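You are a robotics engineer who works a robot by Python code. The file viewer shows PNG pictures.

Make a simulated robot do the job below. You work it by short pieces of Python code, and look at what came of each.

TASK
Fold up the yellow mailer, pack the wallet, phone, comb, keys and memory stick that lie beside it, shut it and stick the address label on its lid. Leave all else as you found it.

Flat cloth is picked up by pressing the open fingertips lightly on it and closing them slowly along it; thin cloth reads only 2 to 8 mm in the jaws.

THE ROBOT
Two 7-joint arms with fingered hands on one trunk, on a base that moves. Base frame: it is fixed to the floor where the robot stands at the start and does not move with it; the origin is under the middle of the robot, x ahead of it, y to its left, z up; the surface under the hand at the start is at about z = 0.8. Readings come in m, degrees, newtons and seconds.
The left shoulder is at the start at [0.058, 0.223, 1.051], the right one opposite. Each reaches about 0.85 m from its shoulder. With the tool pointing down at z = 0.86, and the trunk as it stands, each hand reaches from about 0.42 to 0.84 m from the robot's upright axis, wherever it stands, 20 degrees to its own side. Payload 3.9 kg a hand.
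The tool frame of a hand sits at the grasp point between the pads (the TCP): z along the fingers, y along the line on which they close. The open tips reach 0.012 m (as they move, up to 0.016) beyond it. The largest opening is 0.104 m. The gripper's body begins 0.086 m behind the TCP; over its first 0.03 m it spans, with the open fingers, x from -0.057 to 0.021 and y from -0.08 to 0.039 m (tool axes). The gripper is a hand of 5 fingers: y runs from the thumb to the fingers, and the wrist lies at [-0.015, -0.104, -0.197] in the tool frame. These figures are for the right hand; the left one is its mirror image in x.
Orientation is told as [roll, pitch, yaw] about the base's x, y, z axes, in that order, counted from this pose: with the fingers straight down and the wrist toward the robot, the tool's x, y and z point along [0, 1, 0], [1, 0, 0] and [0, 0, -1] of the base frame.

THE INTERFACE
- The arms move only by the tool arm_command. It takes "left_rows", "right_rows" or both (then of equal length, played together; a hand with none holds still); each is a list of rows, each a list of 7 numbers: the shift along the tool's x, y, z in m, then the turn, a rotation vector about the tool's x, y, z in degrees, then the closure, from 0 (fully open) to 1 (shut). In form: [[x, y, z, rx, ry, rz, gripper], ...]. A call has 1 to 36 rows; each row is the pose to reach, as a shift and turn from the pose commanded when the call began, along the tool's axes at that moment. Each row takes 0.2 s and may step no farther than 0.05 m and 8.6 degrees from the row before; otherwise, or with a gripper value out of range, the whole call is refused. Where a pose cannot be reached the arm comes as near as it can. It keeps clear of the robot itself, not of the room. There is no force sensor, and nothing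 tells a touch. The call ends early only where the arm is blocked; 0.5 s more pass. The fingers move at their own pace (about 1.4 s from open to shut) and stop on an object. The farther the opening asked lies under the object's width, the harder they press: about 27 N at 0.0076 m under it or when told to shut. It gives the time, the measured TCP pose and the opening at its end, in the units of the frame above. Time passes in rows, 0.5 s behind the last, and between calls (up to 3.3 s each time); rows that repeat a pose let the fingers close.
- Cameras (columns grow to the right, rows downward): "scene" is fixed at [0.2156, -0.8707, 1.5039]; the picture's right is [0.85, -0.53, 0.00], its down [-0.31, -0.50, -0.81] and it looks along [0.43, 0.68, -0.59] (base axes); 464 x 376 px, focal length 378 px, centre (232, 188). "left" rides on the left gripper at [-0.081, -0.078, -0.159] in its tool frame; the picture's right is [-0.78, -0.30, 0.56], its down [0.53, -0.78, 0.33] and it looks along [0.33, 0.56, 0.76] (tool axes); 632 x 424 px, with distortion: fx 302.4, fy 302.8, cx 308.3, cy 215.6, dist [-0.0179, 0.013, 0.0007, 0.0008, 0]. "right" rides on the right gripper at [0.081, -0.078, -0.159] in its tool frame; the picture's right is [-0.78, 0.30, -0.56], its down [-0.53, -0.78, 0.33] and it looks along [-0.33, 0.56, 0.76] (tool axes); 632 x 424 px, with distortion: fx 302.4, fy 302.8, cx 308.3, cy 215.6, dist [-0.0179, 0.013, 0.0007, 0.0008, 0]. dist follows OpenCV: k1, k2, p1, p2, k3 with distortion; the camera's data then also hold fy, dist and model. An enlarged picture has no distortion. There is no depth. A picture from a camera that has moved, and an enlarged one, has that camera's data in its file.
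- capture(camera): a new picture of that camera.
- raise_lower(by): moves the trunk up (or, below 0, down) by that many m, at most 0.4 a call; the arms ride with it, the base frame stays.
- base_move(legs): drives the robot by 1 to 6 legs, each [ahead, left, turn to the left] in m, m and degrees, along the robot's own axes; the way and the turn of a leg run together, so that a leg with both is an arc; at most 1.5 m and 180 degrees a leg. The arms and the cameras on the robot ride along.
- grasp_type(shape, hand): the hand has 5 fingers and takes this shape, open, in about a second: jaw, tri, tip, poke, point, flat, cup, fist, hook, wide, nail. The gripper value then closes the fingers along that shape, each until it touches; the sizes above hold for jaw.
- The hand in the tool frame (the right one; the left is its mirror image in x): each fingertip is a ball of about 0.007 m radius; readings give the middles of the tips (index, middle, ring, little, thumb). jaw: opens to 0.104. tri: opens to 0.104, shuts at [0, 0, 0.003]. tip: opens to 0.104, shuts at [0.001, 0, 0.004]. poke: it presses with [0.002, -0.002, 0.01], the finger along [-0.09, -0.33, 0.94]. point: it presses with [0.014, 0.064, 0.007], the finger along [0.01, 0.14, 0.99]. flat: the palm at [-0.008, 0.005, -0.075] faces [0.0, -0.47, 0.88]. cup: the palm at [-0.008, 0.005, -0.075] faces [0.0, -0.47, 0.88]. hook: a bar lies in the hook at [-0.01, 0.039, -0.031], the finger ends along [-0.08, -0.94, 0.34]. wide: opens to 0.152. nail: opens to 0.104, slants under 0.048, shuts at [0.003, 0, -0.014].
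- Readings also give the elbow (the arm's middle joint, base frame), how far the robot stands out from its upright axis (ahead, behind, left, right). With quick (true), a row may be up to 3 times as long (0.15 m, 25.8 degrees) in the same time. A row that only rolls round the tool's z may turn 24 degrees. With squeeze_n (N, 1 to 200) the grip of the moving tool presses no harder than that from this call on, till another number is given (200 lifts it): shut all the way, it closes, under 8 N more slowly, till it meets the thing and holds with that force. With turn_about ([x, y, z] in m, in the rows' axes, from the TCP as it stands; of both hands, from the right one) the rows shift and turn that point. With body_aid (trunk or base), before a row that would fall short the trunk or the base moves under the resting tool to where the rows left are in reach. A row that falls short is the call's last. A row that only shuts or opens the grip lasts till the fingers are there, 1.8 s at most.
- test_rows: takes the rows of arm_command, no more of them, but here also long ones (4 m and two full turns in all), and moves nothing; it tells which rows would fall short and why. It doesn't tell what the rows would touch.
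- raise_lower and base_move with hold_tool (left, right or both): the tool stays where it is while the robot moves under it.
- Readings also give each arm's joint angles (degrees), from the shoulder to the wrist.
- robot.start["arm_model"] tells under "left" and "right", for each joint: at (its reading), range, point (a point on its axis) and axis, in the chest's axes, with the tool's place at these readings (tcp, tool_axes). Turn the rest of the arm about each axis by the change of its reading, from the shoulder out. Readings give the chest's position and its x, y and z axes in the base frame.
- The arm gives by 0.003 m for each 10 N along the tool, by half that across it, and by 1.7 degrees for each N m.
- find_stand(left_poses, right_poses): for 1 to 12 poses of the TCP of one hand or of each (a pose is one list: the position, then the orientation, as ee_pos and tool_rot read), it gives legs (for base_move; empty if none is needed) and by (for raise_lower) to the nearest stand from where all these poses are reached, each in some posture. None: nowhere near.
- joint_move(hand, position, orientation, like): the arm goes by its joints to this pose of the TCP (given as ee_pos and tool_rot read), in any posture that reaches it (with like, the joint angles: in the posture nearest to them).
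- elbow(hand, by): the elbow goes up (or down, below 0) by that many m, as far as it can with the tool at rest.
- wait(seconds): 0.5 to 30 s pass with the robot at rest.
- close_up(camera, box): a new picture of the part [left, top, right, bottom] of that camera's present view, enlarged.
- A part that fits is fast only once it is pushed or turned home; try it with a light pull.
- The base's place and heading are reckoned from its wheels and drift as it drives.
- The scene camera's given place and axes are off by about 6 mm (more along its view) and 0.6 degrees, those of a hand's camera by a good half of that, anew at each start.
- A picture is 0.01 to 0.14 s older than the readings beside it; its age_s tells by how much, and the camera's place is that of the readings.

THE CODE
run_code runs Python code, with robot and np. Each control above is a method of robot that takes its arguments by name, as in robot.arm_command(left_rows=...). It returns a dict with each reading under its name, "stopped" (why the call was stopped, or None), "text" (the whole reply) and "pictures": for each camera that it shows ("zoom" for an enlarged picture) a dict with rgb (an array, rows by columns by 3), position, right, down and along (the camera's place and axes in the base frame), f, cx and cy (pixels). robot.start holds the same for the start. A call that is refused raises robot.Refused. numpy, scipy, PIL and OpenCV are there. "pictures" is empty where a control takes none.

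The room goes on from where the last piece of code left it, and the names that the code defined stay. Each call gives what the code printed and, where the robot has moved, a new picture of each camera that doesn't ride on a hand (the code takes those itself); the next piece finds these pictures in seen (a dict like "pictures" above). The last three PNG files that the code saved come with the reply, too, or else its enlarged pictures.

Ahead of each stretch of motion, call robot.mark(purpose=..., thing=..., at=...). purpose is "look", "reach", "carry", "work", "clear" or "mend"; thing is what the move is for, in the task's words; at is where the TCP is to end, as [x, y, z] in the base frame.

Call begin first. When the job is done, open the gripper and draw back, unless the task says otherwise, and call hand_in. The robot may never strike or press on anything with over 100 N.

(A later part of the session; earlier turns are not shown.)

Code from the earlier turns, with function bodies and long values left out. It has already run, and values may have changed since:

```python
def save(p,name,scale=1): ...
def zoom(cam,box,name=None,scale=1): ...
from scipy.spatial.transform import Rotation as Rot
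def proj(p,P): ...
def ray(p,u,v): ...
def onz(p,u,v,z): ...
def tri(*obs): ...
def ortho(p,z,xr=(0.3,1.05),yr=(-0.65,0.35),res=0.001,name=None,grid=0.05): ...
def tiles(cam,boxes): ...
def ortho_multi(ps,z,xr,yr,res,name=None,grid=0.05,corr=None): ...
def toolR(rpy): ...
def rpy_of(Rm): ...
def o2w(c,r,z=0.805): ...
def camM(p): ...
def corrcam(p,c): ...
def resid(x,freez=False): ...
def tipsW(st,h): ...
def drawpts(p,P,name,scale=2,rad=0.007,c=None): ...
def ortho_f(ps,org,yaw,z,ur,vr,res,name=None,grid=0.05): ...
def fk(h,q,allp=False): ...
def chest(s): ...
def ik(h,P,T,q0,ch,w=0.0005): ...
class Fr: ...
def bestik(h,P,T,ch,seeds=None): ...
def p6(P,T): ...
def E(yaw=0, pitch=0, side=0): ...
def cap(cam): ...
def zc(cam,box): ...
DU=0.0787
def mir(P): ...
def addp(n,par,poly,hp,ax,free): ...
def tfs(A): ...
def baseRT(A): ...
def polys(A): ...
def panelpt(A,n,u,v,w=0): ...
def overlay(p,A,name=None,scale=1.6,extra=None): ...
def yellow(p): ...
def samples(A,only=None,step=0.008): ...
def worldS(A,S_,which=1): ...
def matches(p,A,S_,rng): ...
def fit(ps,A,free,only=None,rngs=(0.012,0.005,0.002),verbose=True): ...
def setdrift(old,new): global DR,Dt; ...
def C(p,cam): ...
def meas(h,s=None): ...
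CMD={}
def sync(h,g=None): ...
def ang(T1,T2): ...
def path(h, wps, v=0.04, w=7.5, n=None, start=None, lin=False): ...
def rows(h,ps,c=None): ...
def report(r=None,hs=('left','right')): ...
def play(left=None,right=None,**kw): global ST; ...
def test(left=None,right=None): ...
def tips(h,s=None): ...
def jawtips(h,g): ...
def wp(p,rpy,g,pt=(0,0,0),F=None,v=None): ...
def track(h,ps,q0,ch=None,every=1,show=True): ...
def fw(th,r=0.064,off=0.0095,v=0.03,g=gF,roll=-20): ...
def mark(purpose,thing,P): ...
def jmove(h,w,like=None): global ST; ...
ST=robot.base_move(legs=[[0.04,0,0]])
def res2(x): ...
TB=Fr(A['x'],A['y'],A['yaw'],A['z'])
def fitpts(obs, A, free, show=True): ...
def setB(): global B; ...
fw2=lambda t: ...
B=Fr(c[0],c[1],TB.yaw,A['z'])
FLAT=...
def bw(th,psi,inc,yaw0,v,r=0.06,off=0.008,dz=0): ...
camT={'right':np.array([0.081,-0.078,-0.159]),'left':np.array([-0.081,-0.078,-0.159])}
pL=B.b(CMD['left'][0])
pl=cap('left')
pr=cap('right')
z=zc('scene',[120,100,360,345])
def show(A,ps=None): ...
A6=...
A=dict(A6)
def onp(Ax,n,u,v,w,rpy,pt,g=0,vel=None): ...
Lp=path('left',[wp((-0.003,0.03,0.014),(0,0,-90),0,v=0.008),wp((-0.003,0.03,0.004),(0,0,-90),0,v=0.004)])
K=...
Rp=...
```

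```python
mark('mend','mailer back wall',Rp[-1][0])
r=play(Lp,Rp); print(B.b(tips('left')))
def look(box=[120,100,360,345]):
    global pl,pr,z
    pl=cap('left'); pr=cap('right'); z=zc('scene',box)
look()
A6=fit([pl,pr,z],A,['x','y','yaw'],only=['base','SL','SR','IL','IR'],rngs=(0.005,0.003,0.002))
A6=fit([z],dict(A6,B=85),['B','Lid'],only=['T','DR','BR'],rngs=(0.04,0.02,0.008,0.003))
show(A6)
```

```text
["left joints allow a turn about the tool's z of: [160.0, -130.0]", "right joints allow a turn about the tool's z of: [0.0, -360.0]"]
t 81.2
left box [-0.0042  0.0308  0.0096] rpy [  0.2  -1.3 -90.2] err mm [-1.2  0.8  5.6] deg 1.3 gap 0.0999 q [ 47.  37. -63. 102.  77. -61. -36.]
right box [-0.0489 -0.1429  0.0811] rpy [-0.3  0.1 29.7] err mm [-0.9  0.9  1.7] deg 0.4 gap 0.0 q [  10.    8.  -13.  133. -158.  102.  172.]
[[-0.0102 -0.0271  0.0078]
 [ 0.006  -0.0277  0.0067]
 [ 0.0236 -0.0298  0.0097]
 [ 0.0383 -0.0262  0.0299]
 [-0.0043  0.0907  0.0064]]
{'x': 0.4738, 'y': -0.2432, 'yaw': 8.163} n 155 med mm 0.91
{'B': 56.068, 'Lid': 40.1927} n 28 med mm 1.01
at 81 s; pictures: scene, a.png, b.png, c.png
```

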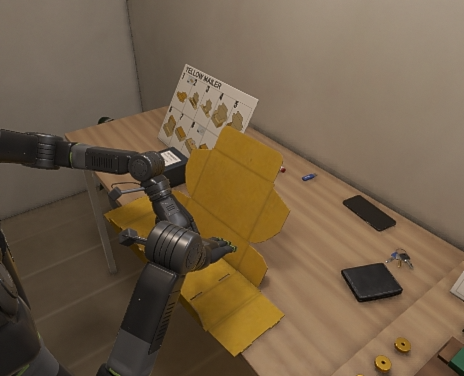

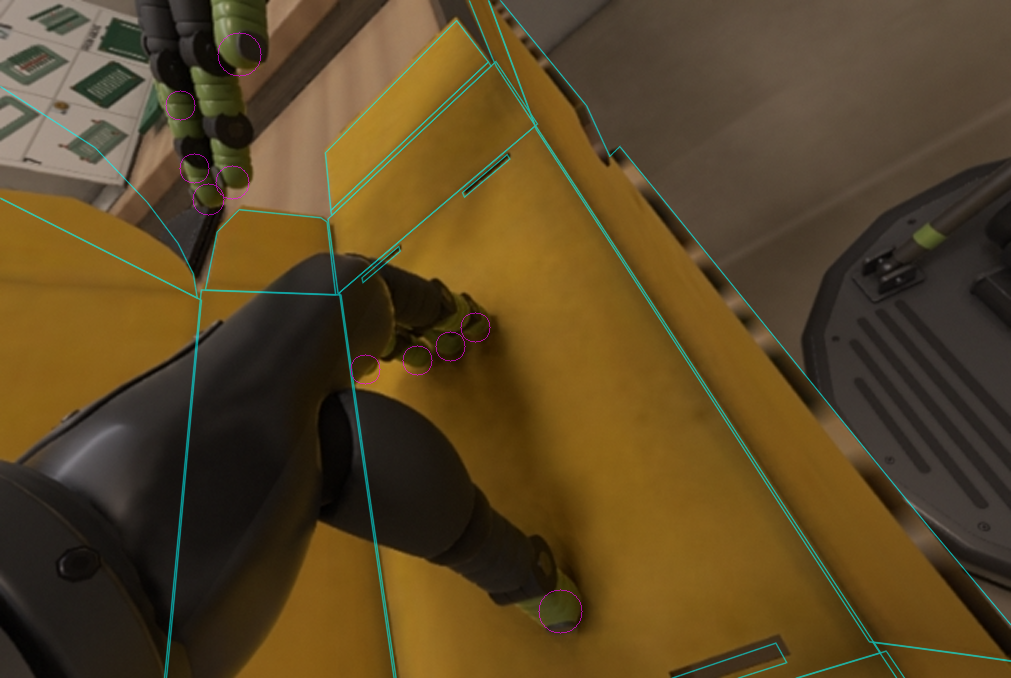

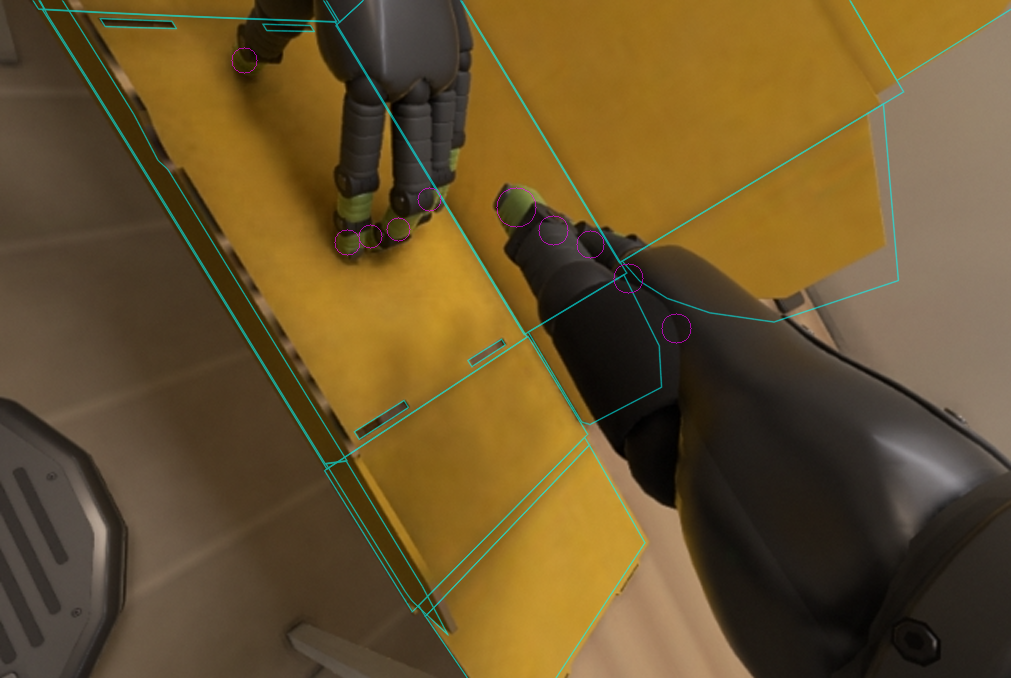

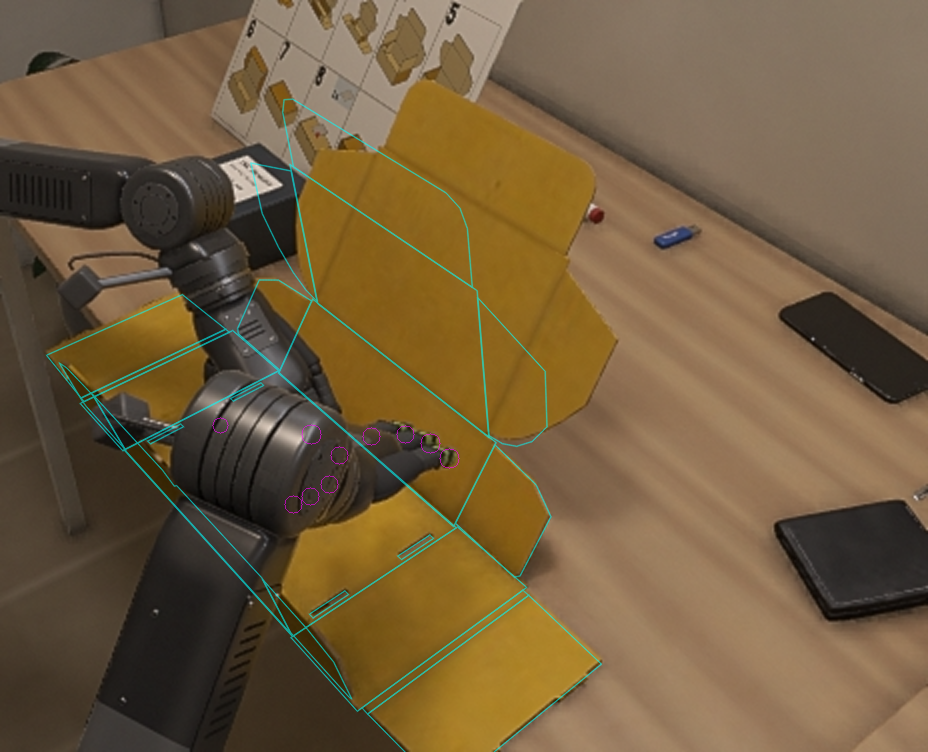

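```python
A=dict(A,x=A6['x'],y=A6['y'],yaw=A6['yaw']); setB()
A=fitpts([(z,2,(617,341),'DR',0.279,-0.183),(z,2,(571,254),'Lid',0.3095,-0.1145),(z,2,(550,517),'BR',0.1385,-0.197),(z,2,(317,150),'DL',0.279,0.183),(pr,1.6,(886,243),'DR',0.279,-0.183),(pl,1.6,(240,208),'BR',0.1385,-0.197)],dict(A,B=56,Lid=0),['B','Lid','BR','DR'])
def rollL(a,zc_=0.004):
    # lean about the line through thumb and index tips
    T=B.R@Rot.from_euler('y',-a,degrees=True).as_matrix()@toolR((0,0,-90)); pt=np.array([-0.003,0,0.003])
    return (B.w((-0.005-0.006*np.radians(a),0.031,zc_-0.003))-T@pt,T,0)
Lp=path('left',[rollL(25,0.003)],w=3)
K=[wp((0.04,-0.19,0.11),(0,0,50),0,FLAT[0]),wp((0.11,-0.235,0.075),(0,-5,72),0,FLAT[0]),bw(42,14,8,82,-0.262,r=0.063),bw(44,18,7,84,-0.18,r=0.062),bw(50,25,5,86,-0.088)]
Rp=path('right',K,v=0.028,w=8)
Rp2=path('right',[bw(72,44,3,90,-0.08),bw(95,62,0,96,-0.076),bw(110,74,0,98,-0.075),bw(124,82,0,100,-0.075)],v=0.011,w=5,start=Rp[-1])
t=np.radians(A['B'])
for p in Rp:
    X=B.b(p[0]+np.r_[FLAT,[camT['right']]]@p[1].T); print('behind',np.round((X[:,0]-DU)*np.sin(t)-X[:,2]*np.cos(t),3),'r',np.round((X[:,0]-DU)*np.cos(t)+X[:,2]*np.sin(t),3),'v',np.round(X[:,1],3))
test(Lp,Rp+Rp2)
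```

```text
{'B': 60.557, 'Lid': -2.4728, 'BR': -0.0543, 'DR': 2.581} res mm [-1.4 -0.1 -2.9  6.1 -0.1 -0.3  1.9 -0.4 -1.2  2.6 -0.7  0. ]
behind [-0.097 -0.078 -0.075 -0.084 -0.151 -0.323] r [0.068 0.075 0.081 0.089 0.064 0.095] v [-0.113 -0.126 -0.148 -0.18  -0.111 -0.154]
behind [-0.098 -0.078 -0.074 -0.082 -0.152 -0.321] r [0.07  0.076 0.084 0.092 0.065 0.099] v [-0.138 -0.15  -0.172 -0.204 -0.14  -0.192]
behind [-0.096 -0.076 -0.07  -0.076 -0.15  -0.315] r [0.072 0.079 0.087 0.097 0.068 0.103] v [-0.161 -0.171 -0.192 -0.224 -0.166 -0.228]
behind [-0.092 -0.071 -0.064 -0.068 -0.146 -0.307] r [0.074 0.082 0.09  0.101 0.07  0.108] v [-0.179 -0.187 -0.208 -0.24  -0.188 -0.258]
behind [-0.087 -0.065 -0.057 -0.059 -0.14  -0.296] r [0.078 0.085 0.095 0.107 0.074 0.114] v [-0.192 -0.199 -0.219 -0.25  -0.205 -0.284]
behind [-0.076 -0.054 -0.045 -0.044 -0.128 -0.277] r [0.081 0.089 0.099 0.112 0.077 0.118] v [-0.204 -0.209 -0.228 -0.259 -0.221 -0.312]
behind [-0.059 -0.037 -0.026 -0.022 -0.109 -0.251] r [0.082 0.091 0.101 0.115 0.079 0.12 ] v [-0.216 -0.219 -0.237 -0.268 -0.237 -0.339]
behind [-0.038 -0.016 -0.004  0.002 -0.086 -0.22 ] r [0.082 0.091 0.102 0.117 0.079 0.122] v [-0.227 -0.227 -0.244 -0.274 -0.252 -0.363]
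behind [-0.017  0.004  0.018  0.026 -0.063 -0.189] r [0.081 0.09  0.102 0.117 0.078 0.123] v [-0.234 -0.232 -0.247 -0.277 -0.263 -0.383]
behind [ 0.001  0.023  0.037  0.046 -0.042 -0.16 ] r [0.082 0.092 0.104 0.12  0.076 0.115] v [-0.237 -0.234 -0.248 -0.277 -0.269 -0.399]
behind [ 0.026  0.046  0.06   0.07  -0.015 -0.125] r [0.08  0.092 0.105 0.121 0.071 0.098] v [-0.236 -0.232 -0.246 -0.274 -0.272 -0.411]
behind [ 0.049  0.068  0.082  0.093  0.012 -0.09 ] r [0.077 0.091 0.104 0.12  0.064 0.079] v [-0.232 -0.227 -0.24  -0.268 -0.27  -0.418]
behind [ 0.06   0.078  0.091  0.104  0.027 -0.064] r [0.075 0.09  0.104 0.12  0.058 0.062] v [-0.225 -0.219 -0.231 -0.259 -0.265 -0.42 ]
behind [ 0.059  0.075  0.089  0.101  0.028 -0.057] r [0.075 0.09  0.105 0.121 0.056 0.055] v [-0.211 -0.204 -0.216 -0.243 -0.252 -0.41 ]
behind [ 0.057  0.073  0.087  0.099  0.028 -0.056] r [0.075 0.091 0.106 0.123 0.056 0.053] v [-0.184 -0.177 -0.188 -0.215 -0.225 -0.384]
behind [ 0.055  0.071  0.084  0.096  0.026 -0.055] r [0.076 0.092 0.108 0.125 0.056 0.052] v [-0.152 -0.145 -0.156 -0.183 -0.194 -0.354]
behind [ 0.053  0.068  0.08   0.093  0.025 -0.054] r [0.077 0.093 0.109 0.127 0.056 0.05 ] v [-0.125 -0.117 -0.128 -0.155 -0.167 -0.328]
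behind [ 0.05   0.064  0.076  0.088  0.023 -0.053] r [0.077 0.094 0.111 0.129 0.056 0.048] v [-0.098 -0.09  -0.101 -0.127 -0.141 -0.303]
behind [ 0.046  0.06   0.072  0.083  0.021 -0.052] r [0.078 0.096 0.113 0.132 0.056 0.045] v [-0.071 -0.063 -0.074 -0.1   -0.114 -0.278]
behind [ 0.043  0.055  0.067  0.078  0.019 -0.052] r [0.08  0.098 0.115 0.134 0.057 0.043] v [-0.045 -0.036 -0.047 -0.073 -0.088 -0.252]
32 rows: right hand would fall short: row 13, 14 (row 13: the arm is stretched; short by 0.009 m and 2.0 degrees; another posture of the arm reaches the last pose; with body_aid the robot looks for a place from which the rows are in reach)
left fingertips at the last pose, as now bent (base frame): [[0.466, -0.27, 0.803], [0.482, -0.269, 0.809], [0.496, -0.268, 0.819], [0.501, -0.264, 0.844], [0.454, -0.153, 0.807]]
right fingertips at the last pose, as now bent (base frame): [[0.537, -0.26, 0.877], [0.534, -0.245, 0.897], [0.537, -0.25, 0.92], [0.543, -0.27, 0.946], [0.536, -0.31, 0.856]]
at 81 s; pictures: scene
```

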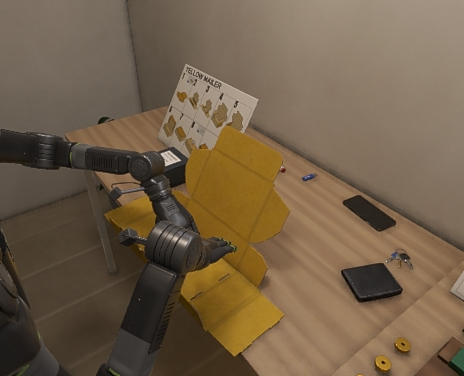

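```python
K=[wp((0.04,-0.19,0.11),(0,0,50),0,FLAT[0]),wp((0.10,-0.232,0.08),(0,-5,70),0,FLAT[0]),bw(53,22,7,80,-0.258),bw(54,25,6,83,-0.18),bw(56,28,5,86,-0.088)]
Rp=path('right',K,v=0.028,w=8)
Rp2=path('right',[bw(72,44,3,90,-0.08),bw(95,62,0,96,-0.076),bw(110,74,0,98,-0.075),bw(124,82,0,100,-0.075)],v=0.011,w=5,start=Rp[-1])
Rp=Rp+Rp2; Rp+=[Rp[-1]]*2
tr=robot.test_rows(left_rows=rows('left',Lp+[Lp[-1]]*(len(Rp)-len(Lp))),right_rows=rows('right',Rp)); print(len(Rp),tr['text'])
if 'every row' in tr['text']:
    mark('mend','mailer back wall',Rp[-1][0])
    r=play(Lp,Rp); print(B.b(tips('left'))); print(B.b(tips('right'))[4])
    zpk=zc('scene',[110,100,350,345]); prk=cap('right')
    Rp=path('right',[bw(105,70,0,97,-0.075),bw(88,58,0,95,-0.076),bw(72,44,3,90,-0.085),wp((0.125,-0.13,0.07),(0,-8,85),0,FLAT[0]),wp((0.122,-0.18,0.045),(0,0,85),0,FLAT[0]),wp((0.108,-0.183,0.036),(0,0,85),0,FLAT[0],v=0.012)],v=0.02,w=7.5)
    mark('reach','mailer right back ear',Rp[-1][0])
    r=play(right=Rp); look()
    A6=fit([pl,pr,z],A,['x','y','yaw'],only=['base','SL','SR','IL','IR'],rngs=(0.005,0.003,0.002))
    show(dict(A6,B=86,Lid=0)); overlay(prk,dict(A6,B=120,Lid=0),'a.png')
```

```text
34 every row is in reach
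left fingertips at the last pose, as now bent (base frame): [[0.466, -0.27, 0.803], [0.482, -0.269, 0.809], [0.496, -0.268, 0.819], [0.501, -0.264, 0.844], [0.454, -0.153, 0.807]]
right fingertips at the last pose, as now bent (base frame): [[0.537, -0.26, 0.877], [0.534, -0.245, 0.897], [0.537, -0.25, 0.92], [0.543, -0.27, 0.946], [0.536, -0.31, 0.856]]
["left joints allow a turn about the tool's z of: [230.0, -90.0]", "right joints allow a turn about the tool's z of: [80.0, -100.0]"]
t 88.5
left box [-0.0081  0.0281  0.0104] rpy [ 25.1  -1.5 -90.5] err mm [-1.9 -2.9  6.4] deg 1.6 gap 0.0904 q [ 38.  42. -65. 118.  43. -50. -27.]
right box [ 0.1275 -0.095   0.0903] rpy [-78.7   5.3 118.8] err mm [1.9 0.5 2.4] deg 0.7 gap 0.0 q [ 20.  15. -12.  91. -94.  63.  27.]
[[-0.0117 -0.0256  0.0057]
 [ 0.0027 -0.0304  0.0124]
 [ 0.0174 -0.0323  0.0226]
 [ 0.0222 -0.0285  0.0472]
 [-0.0081  0.0856  0.0083]]
[ 0.0556 -0.0732  0.0554]
["right joints allow a turn about the tool's z of: [70.0, -50.0]"]
t 93.1
left box [-0.0083  0.0276  0.0104] rpy [ 25.   -1.6 -90.5] err mm [-2.2 -3.4  6.4] deg 1.7 gap 0.0889 q [ 38.  42. -65. 118.  43. -50. -27.]
right box [ 0.1121 -0.2802  0.0121] rpy [ 0.1 -0.4 84.8] err mm [ 1.3 -0.1  0.3] deg 0.4 gap 0.0 q [  48.   27.  -26.   58. -106.   91.   99.]
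{'x': 0.4735, 'y': -0.2415, 'yaw': 7.6619} n 110 med mm 0.68
at 94 s; pictures: scene, b.png, c.png, a.png
```

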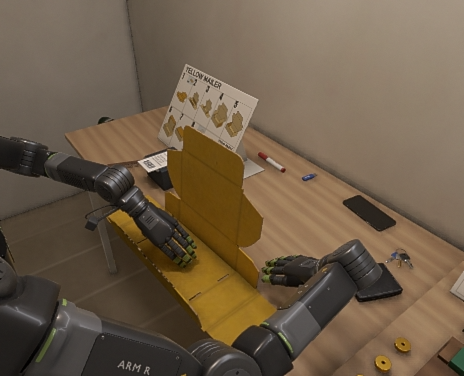

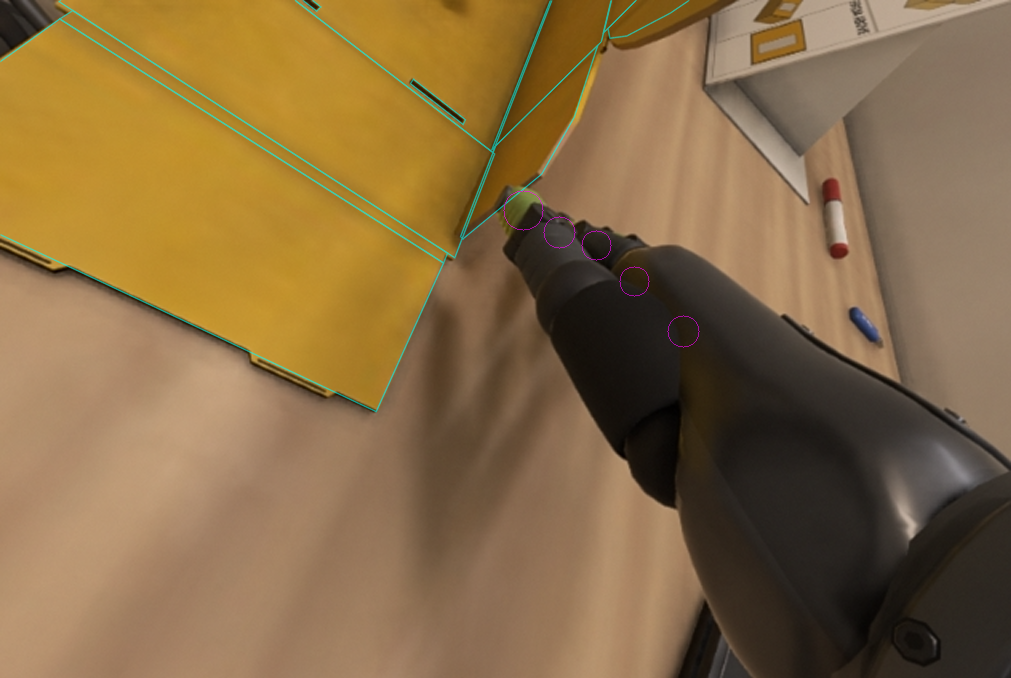

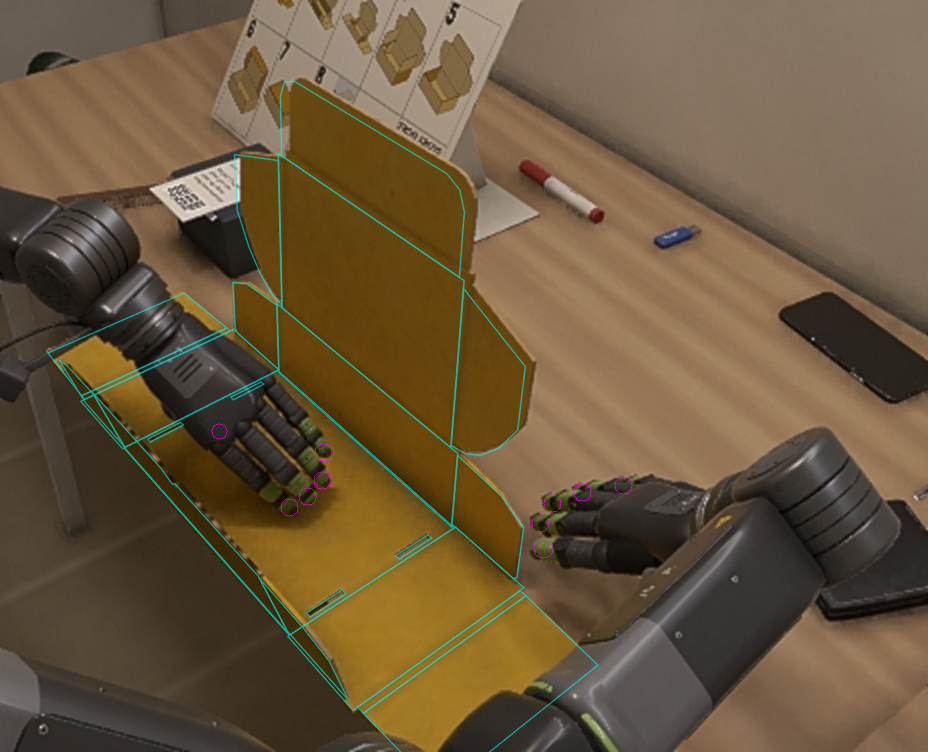

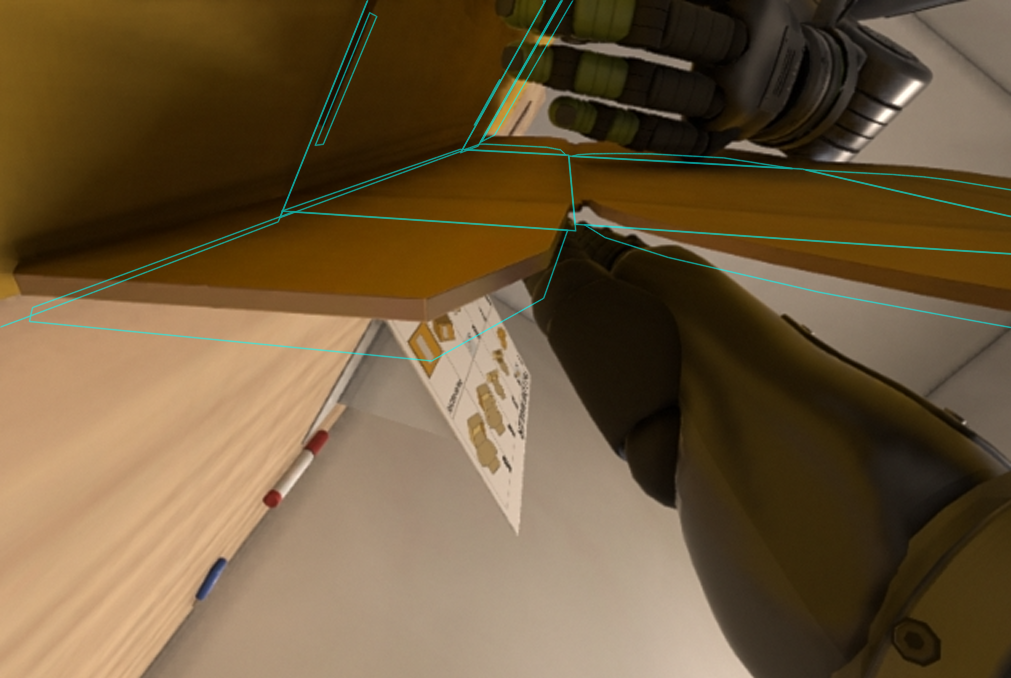

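```python
A=dict(A,x=A6['x'],y=A6['y'],yaw=A6['yaw'],B=86,Lid=-1.5,BR=0,DR=0); setB()
def FL_(h): 
    t=FLAT.copy()
    if h=='left': t[:,0]*=-1
    return t
def inpanel(Ax,n,X):
    A2=dict(A,**Ax); Rb,tb=baseRT(A2); Rp,tp=tfs(A2)[n]; return ((np.asarray(X)-tb)@Rb-tp)@Rp
def earkey(h,wall,phi,wa,fi,r,yaw,hz=0.034,off=0.010,pitch=0,vel=None,verbose=True):
    sg=1 if h=='left' else -1; n=wall+('L' if sg>0 else 'R'); su=1 if wall=='B' else -1; Ax={wall:wa,n:phi}
    k=onp(Ax,n,su*(DU+hz),sg*(0.1225+r),-off,(0,pitch,-sg*yaw),FL_(h)[fi],vel=vel)
    if verbose:
        X=k[0]+FL_(h)@k[1].T; q=inpanel(Ax,n,X); print(n,phi,'clear',np.round(-q[:,2]-0.010,3),'r',np.round(sg*q[:,1]-0.1225,3),'h',np.round(su*q[:,0]-DU,3),'tips',np.round(B.b(X)[[0,3,4]][:,:2],3).tolist())
    return k
def backear(h):
    return [earkey(h,'B',*a) for a in [(0,87,0,0.058,85),(25,90,0,0.058,80),(50,89,0,0.059,73),(75,88,0,0.064,70),(100,86,1,0.052,70),(129,85,1,0.056,70)]]
def frontear(h):
    return [earkey(h,'F',*a) for a in [(0,78,2,0.058,62),(22,83,2,0.060,62),(45,83,1,0.052,64),(70,81,1,0.058,72),(95,78,0,0.05,85),(129,76,0,0.056,100)]]
KB=backear('right'); KF=frontear('right')
R1=path('right',KB,v=0.012,w=5); R1+=[R1[-1]]*2
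R2=path('right',[earkey('right','B',95,86,1,0.052,70,verbose=False),wp((0.0,-0.165,0.06),(0,0,70),0,FLAT[1]),wp((-0.05,-0.175,0.105),(0,0,66),0,FLAT[1]),wp((-0.125,-0.165,0.10),(0,0,62),0,FLAT[1]),earkey('right','F',0,77,2,0.058,62,off=0.024,verbose=False)],v=0.025,start=R1[-1])
R3=path('right',KF,v=0.012,w=5,start=R2[-1]); R3+=[R3[-1]]*2
test(right=R1+R2+R3); track('right',(R1+R2+R3),ST['right_joint angles'],every=5);
```

```text
BR 0 clear [ 0.     0.022  0.043  0.064 -0.034] r [0.058 0.051 0.061 0.084 0.095] h [0.034 0.031 0.037 0.049 0.055] tips [[0.09, -0.18], [0.154, -0.207], [0.057, -0.218]]
BR 25 clear [-0.     0.018  0.041  0.07  -0.018] r [0.058 0.044 0.046 0.061 0.104] h [0.034 0.03  0.034 0.046 0.057] tips [[0.063, -0.179], [0.125, -0.211], [0.027, -0.213]]
BR 50 clear [-0.     0.013  0.036  0.067 -0.003] r [0.059 0.04  0.035 0.04  0.109] h [0.034 0.031 0.035 0.047 0.056] tips [[0.04, -0.167], [0.098, -0.207], [0.0, -0.197]]
BR 75 clear [-0.     0.005  0.024  0.055  0.016] r [0.064 0.041 0.028 0.022 0.111] h [0.034 0.031 0.036 0.048 0.056] tips [[0.02, -0.148], [0.076, -0.19], [-0.021, -0.175]]
BR 100 clear [0.005 0.    0.012 0.037 0.04 ] r [0.075 0.052 0.032 0.014 0.112] h [0.036 0.034 0.039 0.052 0.056] tips [[0.005, -0.124], [0.061, -0.166], [-0.036, -0.151]]
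BR 129 clear [0.016 0.    0.001 0.014 0.064] r [0.074 0.056 0.033 0.005 0.09 ] h [0.036 0.034 0.04  0.052 0.055] tips [[0.009, -0.096], [0.065, -0.138], [-0.032, -0.123]]
FR 0 clear [ 0.038  0.016  0.    -0.013  0.076] r [0.039 0.041 0.058 0.088 0.06 ] h [0.042 0.033 0.034 0.043 0.073] tips [[-0.133, -0.161], [-0.084, -0.211], [-0.178, -0.183]]
FR 22 clear [ 0.028  0.008 -0.     0.     0.075] r [0.028 0.038 0.06  0.093 0.032] h [0.038 0.032 0.034 0.044 0.066] tips [[-0.108, -0.162], [-0.058, -0.212], [-0.152, -0.184]]
FR 45 clear [ 0.015 -0.     0.     0.012  0.06 ] r [0.035 0.052 0.075 0.106 0.023] h [0.041 0.034 0.036 0.046 0.069] tips [[-0.076, -0.164], [-0.025, -0.212], [-0.12, -0.187]]
FR 70 clear [ 0.009 -0.     0.007  0.027  0.049] r [0.038 0.058 0.08  0.106 0.014] h [0.041 0.034 0.035 0.044 0.07 ] tips [[-0.057, -0.153], [0.001, -0.193], [-0.097, -0.182]]
FR 95 clear [-0.    -0.005  0.006  0.032  0.035] r [0.05  0.071 0.092 0.113 0.02 ] h [0.034 0.026 0.026 0.032 0.063] tips [[-0.036, -0.127], [0.028, -0.154], [-0.069, -0.164]]
FR 129 clear [-0.     0.002  0.019  0.051  0.025] r [0.056 0.078 0.093 0.105 0.016] h [0.034 0.026 0.024 0.029 0.062] tips [[-0.039, -0.094], [0.03, -0.103], [-0.061, -0.139]]
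50 rows: every row is in reach
right fingertips at the last pose, as now bent (base frame): [[0.448, -0.342, 0.844], [0.466, -0.324, 0.843], [0.489, -0.325, 0.848], [0.517, -0.34, 0.861], [0.432, -0.386, 0.87]]
0 [  45.   28.  -26.   62. -106.   91.  101.] err 0.000 0.0 margin 24 elbow [-0.19 -0.39  0.19] wrist [ 0.11 -0.38  0.21]
5 [  32.   35.  -21.   84. -105.   87.  115.] err 0.000 0.0 margin 28 elbow [-0.26 -0.42  0.16] wrist [ 0.04 -0.38  0.21]
10 [  20.   37.  -18.  101. -110.   82.  131.] err 0.000 0.0 margin 33 elbow [-0.31 -0.43  0.14] wrist [-0.02 -0.35  0.21]
15 [  21.   33.  -22.  107. -115.   82.  138.] err 0.000 0.0 margin 33 elbow [-0.3  -0.41  0.13] wrist [-0.03 -0.29  0.21]
20 [  15.   41.  -13.  110. -107.   83.  133.] err 0.000 0.0 margin 32 elbow [-0.34 -0.45  0.15] wrist [-0.06 -0.36  0.23]
25 [  -9.   48.    8.  135. -103.   83.  146.] err 0.000 0.0 margin 9 elbow [-0.44 -0.47  0.17] wrist [-0.18 -0.36  0.28]
30 [ -25.   40.    7.  134. -115.   75.  136.] err 0.000 0.0 margin 10 elbow [-0.51 -0.44  0.15] wrist [-0.22 -0.35  0.2 ]
35 [  -9.   41.    0.  126. -113.   79.  138.] err 0.000 0.0 margin 18 elbow [-0.44 -0.44  0.14] wrist [-0.16 -0.35  0.21]
40 [   9.   39.  -10.  114. -108.   86.  130.] err 0.000 0.0 margin 29 elbow [-0.36 -0.43  0.13] wrist [-0.08 -0.35  0.22]
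45 [  25.   32.  -21.   99. -106.   94.  116.] err 0.000 0.0 margin 21 elbow [-0.28 -0.4   0.13] wrist [-0.   -0.31  0.22]
49 [  30.   29.  -25.   95. -106.   97.  111.] err 0.000 0.0 margin 18 elbow [-0.25 -0.39  0.14] wrist [ 0.02 -0.29  0.22]
at 96 s; pictures: scene
```

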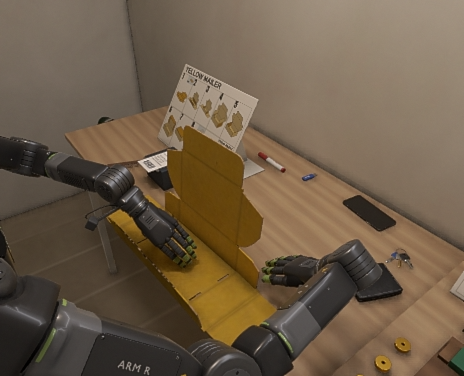

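```python
mark('work','mailer right back ear',R1[-1][0])
r=play(right=R1); plk=cap('left')
mark('reach','mailer right front ear',R2[-1][0])
r=play(right=R2); look()
A6=fit([pl,pr,z],A,['x','y','yaw'],only=['base','SL','SR','IL','IR'],rngs=(0.005,0.003,0.002))
show(dict(A6,BR=90)); overlay(plk,dict(A6,BR=129),'a.png');
```

```text
["right joints allow a turn about the tool's z of: [50.0, -340.0]"]
t 101.2
left box [-0.0084  0.0261  0.0106] rpy [ 25.3  -1.4 -90.1] err mm [-2.  -3.2  6.6] deg 1.5 gap 0.089 q [ 38.  42. -65. 118.  43. -50. -27.]
right box [-0.0138 -0.1895  0.0164] rpy [-0.3 -0.2 70.1] err mm [-0.6  0.5 -0.5] deg 0.4 gap 0.096 q [  20.   32.  -21.  108. -116.   83.  138.]
["right joints allow a turn about the tool's z of: [40.0, -240.0]"]
t 105.7
left box [-0.0088  0.0261  0.0106] rpy [ 25.3  -1.5 -89.8] err mm [-2.4 -3.2  6.6] deg 1.6 gap 0.0905 q [ 38.  42. -65. 118.  43. -50. -27.]
right box [-0.1818 -0.2531  0.0028] rpy [-0.1 -0.2 62. ] err mm [ 1.1 -1.5  0.4] deg 0.2 gap 0.096 q [ -25.   40.    7.  134. -115.   74.  136.]
{'x': 0.4733, 'y': -0.2417, 'yaw': 7.6343} n 95 med mm 0.57
at 107 s; pictures: scene, b.png, c.png, a.png
```

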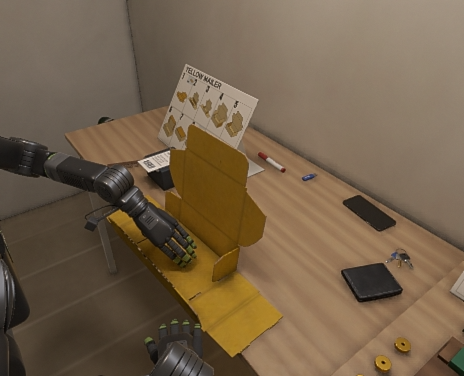

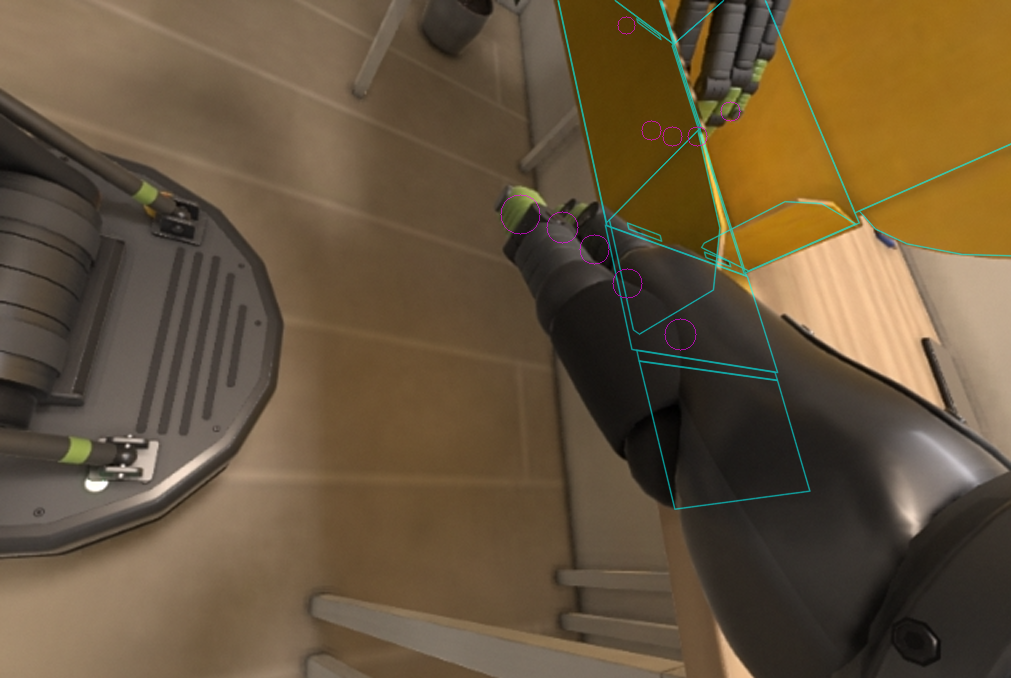

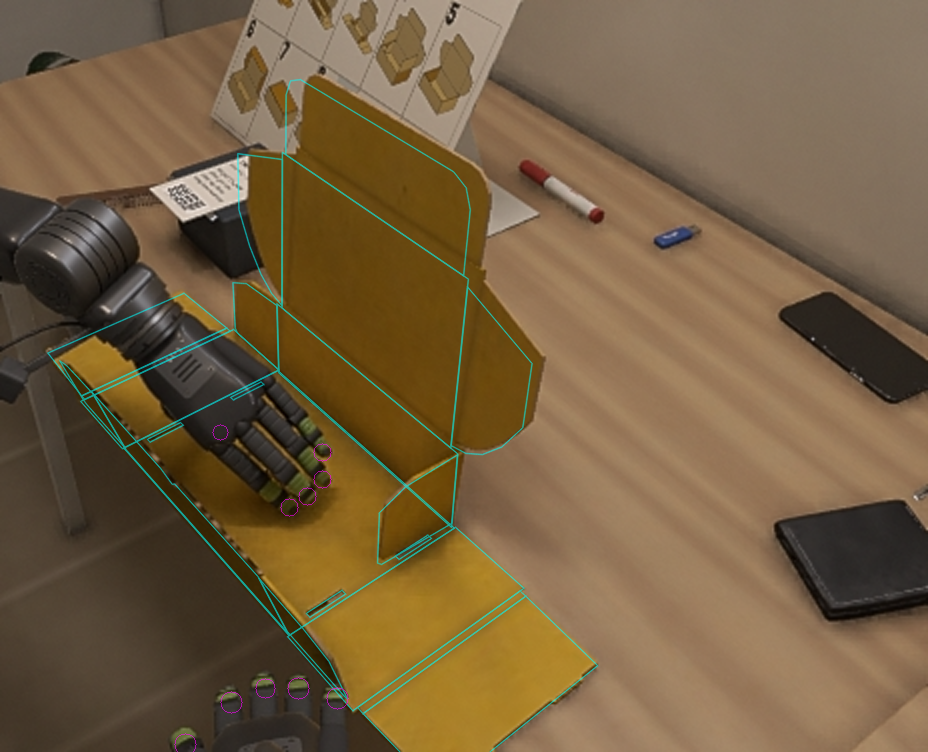

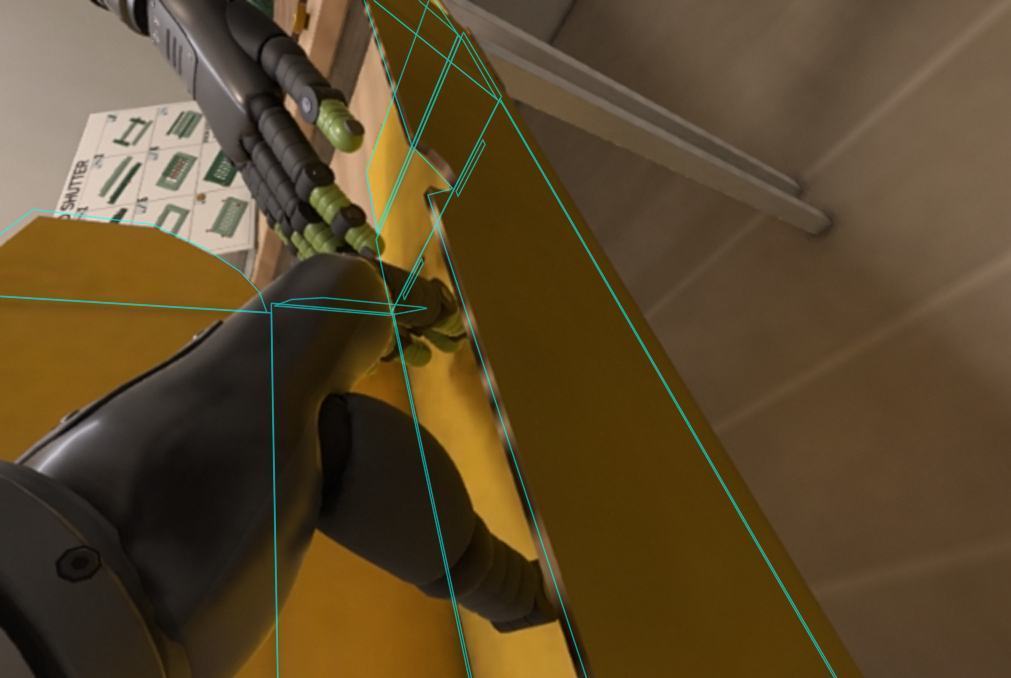

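```python
A=dict(A,x=A6['x'],y=A6['y'],yaw=A6['yaw'],BR=90,B=84); setB()
KF=[earkey('right','F',*a,verbose=False) for a in [(0,78,2,0.058,62),(22,83,2,0.060,62),(45,83,1,0.052,64),(70,81,1,0.058,72),(95,78,0,0.05,85),(129,76,0,0.056,100)]]
R3=path('right',KF,v=0.012,w=5); R3+=[R3[-1]]*2
mark('work','mailer right front ear',R3[-1][0])
r=play(right=R3)
def edge_u(v): # table edge in the box frame at v
    a,b=B.b(TB.w((-0.125,-0.3,0))),B.b(TB.w((-0.125,0.3,0))); return a[0]+(b[0]-a[0])*(v-a[1])/(b[1]-a[1])
print([round(edge_u(v),3) for v in(-0.28,-0.2,0,0.14,0.2)])
def sidekey(h,al,phi,u,r,yaw,pitch,fi=1,off=0.010,vel=None,verbose=True):
    sg=1 if h=='left' else -1; s='L' if sg>0 else 'R'; Ax={'S'+s:al,'M'+s:phi/2,'I'+s:phi/2}; n=('S' if r<0.079 else 'I')+s
    k=onp(Ax,n,u,sg*(0.125+r),-off,(0,pitch,-sg*yaw),FL_(h)[fi],vel=vel)
    if verbose:
        X=k[0]+FL_(h)@k[1].T; q=inpanel(Ax,n,X); print(n,al,phi,'clear',np.round(-q[:,2]-0.010,3),'r',np.round(sg*q[:,1]-0.125,3),'u',np.round(q[:,0],3),'z',np.round(B.b(X)[:,2],3))
    return k
R4=path('right',[earkey('right','F',92,77,0,0.05,88,verbose=False),wp((-0.045,-0.17,0.045),(0,-5,72),0,FLAT[1]),wp((-0.105,-0.195,0.035),(0,-14,52),0,FLAT[1]),sidekey('right',0,0,-0.112,0.07,42,-20,off=0.017)],v=0.025,w=8)
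KS=[sidekey('right',0,0,-0.071,0.07,42,-20,off=0.017,vel=0.012),sidekey('right',10,2,-0.069,0.074,44,-20),sidekey('right',25,6,-0.05,0.085,52,-19),sidekey('right',45,10,-0.02,0.10,70,-17),sidekey('right',68,15,0.0,0.115,85,-15),sidekey('right',90,20,0.0,0.125,90,-15)]
R5=path('right',KS,v=0.014,w=5,start=R4[-1])
test(right=R4+R5); track('right',R4+R5,ST['right_joint angles'],every=4);
```

```text
["right joints allow a turn about the tool's z of: [80.0, -310.0]"]
t 111.8
left box [-0.0084  0.0262  0.0107] rpy [ 25.2  -1.4 -89.7] err mm [-2.2 -3.2  6.7] deg 1.4 gap 0.0905 q [ 38.  42. -65. 118.  43. -50. -27.]
right box [-0.0127 -0.1884  0.0195] rpy [ -0.1  -0.3 100. ] err mm [-1.5 -0.9 -0.4] deg 0.3 gap 0.0 q [  30.   30.  -26.   95. -104.   96.  111.]
[np.float64(-0.052), np.float64(-0.046), np.float64(-0.033), np.float64(-0.023), np.float64(-0.019)]
SR 0 0 clear [ 0.007  0.007  0.006  0.003 -0.001] r [0.061 0.07  0.092 0.126 0.069] u [-0.134 -0.112 -0.104 -0.106 -0.187] z [-0.017 -0.017 -0.016 -0.013 -0.009]
SR 0 0 clear [ 0.007  0.007  0.006  0.003 -0.001] r [0.061 0.07  0.092 0.126 0.069] u [-0.093 -0.071 -0.063 -0.065 -0.146] z [-0.017 -0.017 -0.016 -0.013 -0.009]
SR 10 2 clear [-0.002  0.     0.003  0.005 -0.008] r [0.065 0.074 0.096 0.13  0.077] u [-0.091 -0.069 -0.06  -0.061 -0.144] z [0.003 0.003 0.004 0.007 0.011]
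IR 25 6 clear [-0.003 -0.     0.009  0.024 -0.002] r [0.081 0.085 0.103 0.134 0.1  ] u [-0.073 -0.05  -0.038 -0.035 -0.124] z [0.028 0.028 0.029 0.033 0.037]
IR 45 10 clear [0.001 0.    0.012 0.035 0.021] r [0.102 0.1   0.11  0.132 0.129] u [-0.044 -0.02  -0.003  0.011 -0.086] z [0.068 0.067 0.068 0.073 0.078]
IR 68 15 clear [ 0.008 -0.     0.01   0.035  0.047] r [0.117 0.115 0.118 0.127 0.134] u [-0.022 -0.     0.021  0.042 -0.055] z [0.108 0.107 0.109 0.114 0.12 ]
IR 90 20 clear [0.009 0.    0.009 0.033 0.055] r [0.123 0.125 0.124 0.121 0.119] u [-0.022 -0.     0.022  0.045 -0.051] z [0.126 0.125 0.127 0.132 0.138]
33 rows: every row is in reach
right fingertips at the last pose, as now bent (base frame): [[0.468, -0.371, 0.931], [0.489, -0.358, 0.927], [0.513, -0.365, 0.93], [0.538, -0.386, 0.935], [0.446, -0.419, 0.941]]
0 [  26.   33.  -23.   98. -105.   94.  115.] err 0.000 0.0 margin 21 elbow [-0.28 -0.41  0.14] wrist [ 0.   -0.31  0.22]
4 [  -4.   41.    1.  116. -102.   80.  125.] err 0.000 0.0 margin 28 elbow [-0.42 -0.44  0.14] wrist [-0.12 -0.39  0.2 ]
8 [ -35.   25.   19.  126. -104.   63.  118.] err 0.000 0.0 margin 18 elbow [-0.57 -0.36  0.14] wrist [-0.27 -0.39  0.14]
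12 [ -33.   17.   15.  117. -106.   55.  110.] err 0.000 0.0 margin 27 elbow [-0.57 -0.32  0.12] wrist [-0.27 -0.37  0.08]
16 [ -28.   22.   16.  118. -104.   61.  115.] err 0.000 0.0 margin 26 elbow [-0.54 -0.35  0.11] wrist [-0.24 -0.39  0.11]
20 [-15.  32.  12. 112. -97.  72. 115.] err 0.000 0.0 margin 32 elbow [-0.47 -0.4   0.12] wrist [-0.17 -0.42  0.14]
24 [  3.  38.   4. 102. -91.  84. 112.] err 0.000 0.0 margin 31 elbow [-0.39 -0.43  0.13] wrist [-0.09 -0.44  0.18]
28 [ 20.  37.  -6.  95. -90.  94. 111.] err 0.000 0.0 margin 21 elbow [-0.31 -0.43  0.14] wrist [-0.02 -0.42  0.22]
32 [ 26.  32. -12.  96. -91.  96. 114.] err 0.000 0.0 margin 19 elbow [-0.28 -0.41  0.14] wrist [ 0.   -0.37  0.24]
at 112 s; pictures: scene
```

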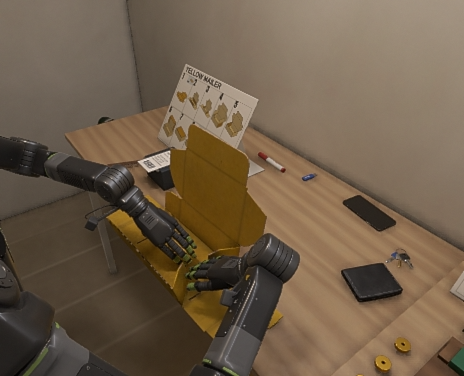

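```python
def holdkey(h,u,v,z,a,vel=None):
    sg=1 if h=='left' else -1
    T=B.R@Rot.from_euler('y',-a,degrees=True).as_matrix()@toolR((0,0,-90*sg)); pt=np.array([0,0,0.003])
    return (B.w((u,v,z))-T@pt,T,0)+((vel,) if vel else ())
Lp=[CMD['left']]*3+path('left',[holdkey('left',-0.003,0.034,0.018,22,0.012),holdkey('left',0.012,0.078,0.018,8),holdkey('left',0.012,0.08,0.009,7,0.008),holdkey('left',0.012,0.08,0.0,7,0.004)],v=0.02)
mark('reach','mailer right side wall',R4[-1][0])
r=play(Lp,R4); look(); print(B.b(tips('left'))); print(B.b(tips('right')))
A6=fit([pl,pr,z],A,['x','y','yaw'],only=['base','SL','SR','IL','IR'],rngs=(0.005,0.003,0.002))
show(dict(A6,FR=92))
```

```text
["left joints allow a turn about the tool's z of: [170.0, -150.0]", "right joints allow a turn about the tool's z of: [40.0, -220.0]"]
t 115.2
left box [0.0114 0.0808 0.0091] rpy [  7.2  -1.  -90. ] err mm [-0.2  0.8  6.1] deg 1.0 gap 0.0983 q [ 46.  46. -64. 105.  78. -55. -43.]
right box [-0.1884 -0.2486 -0.0725] rpy [ -0.1 -19.9  41.9] err mm [-1.   0.4 -0.2] deg 0.2 gap 0.0 q [ -40.   19.   15.  120. -102.   51.  108.]
[[0.0052 0.0205 0.0071]
 [0.022  0.0224 0.008 ]
 [0.0393 0.0203 0.0123]
 [0.0515 0.0239 0.0342]
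 [0.0119 0.1404 0.0077]]
[[-0.1348 -0.1843 -0.0161]
 [-0.1118 -0.1936 -0.0181]
 [-0.1035 -0.2175 -0.0168]
 [-0.1078 -0.2501 -0.0125]
 [-0.1872 -0.193  -0.0089]]
{'x': 0.472, 'y': -0.2417, 'yaw': 7.9833} n 112 med mm 0.73
at 115 s; pictures: scene, a.png, b.png, c.png
```

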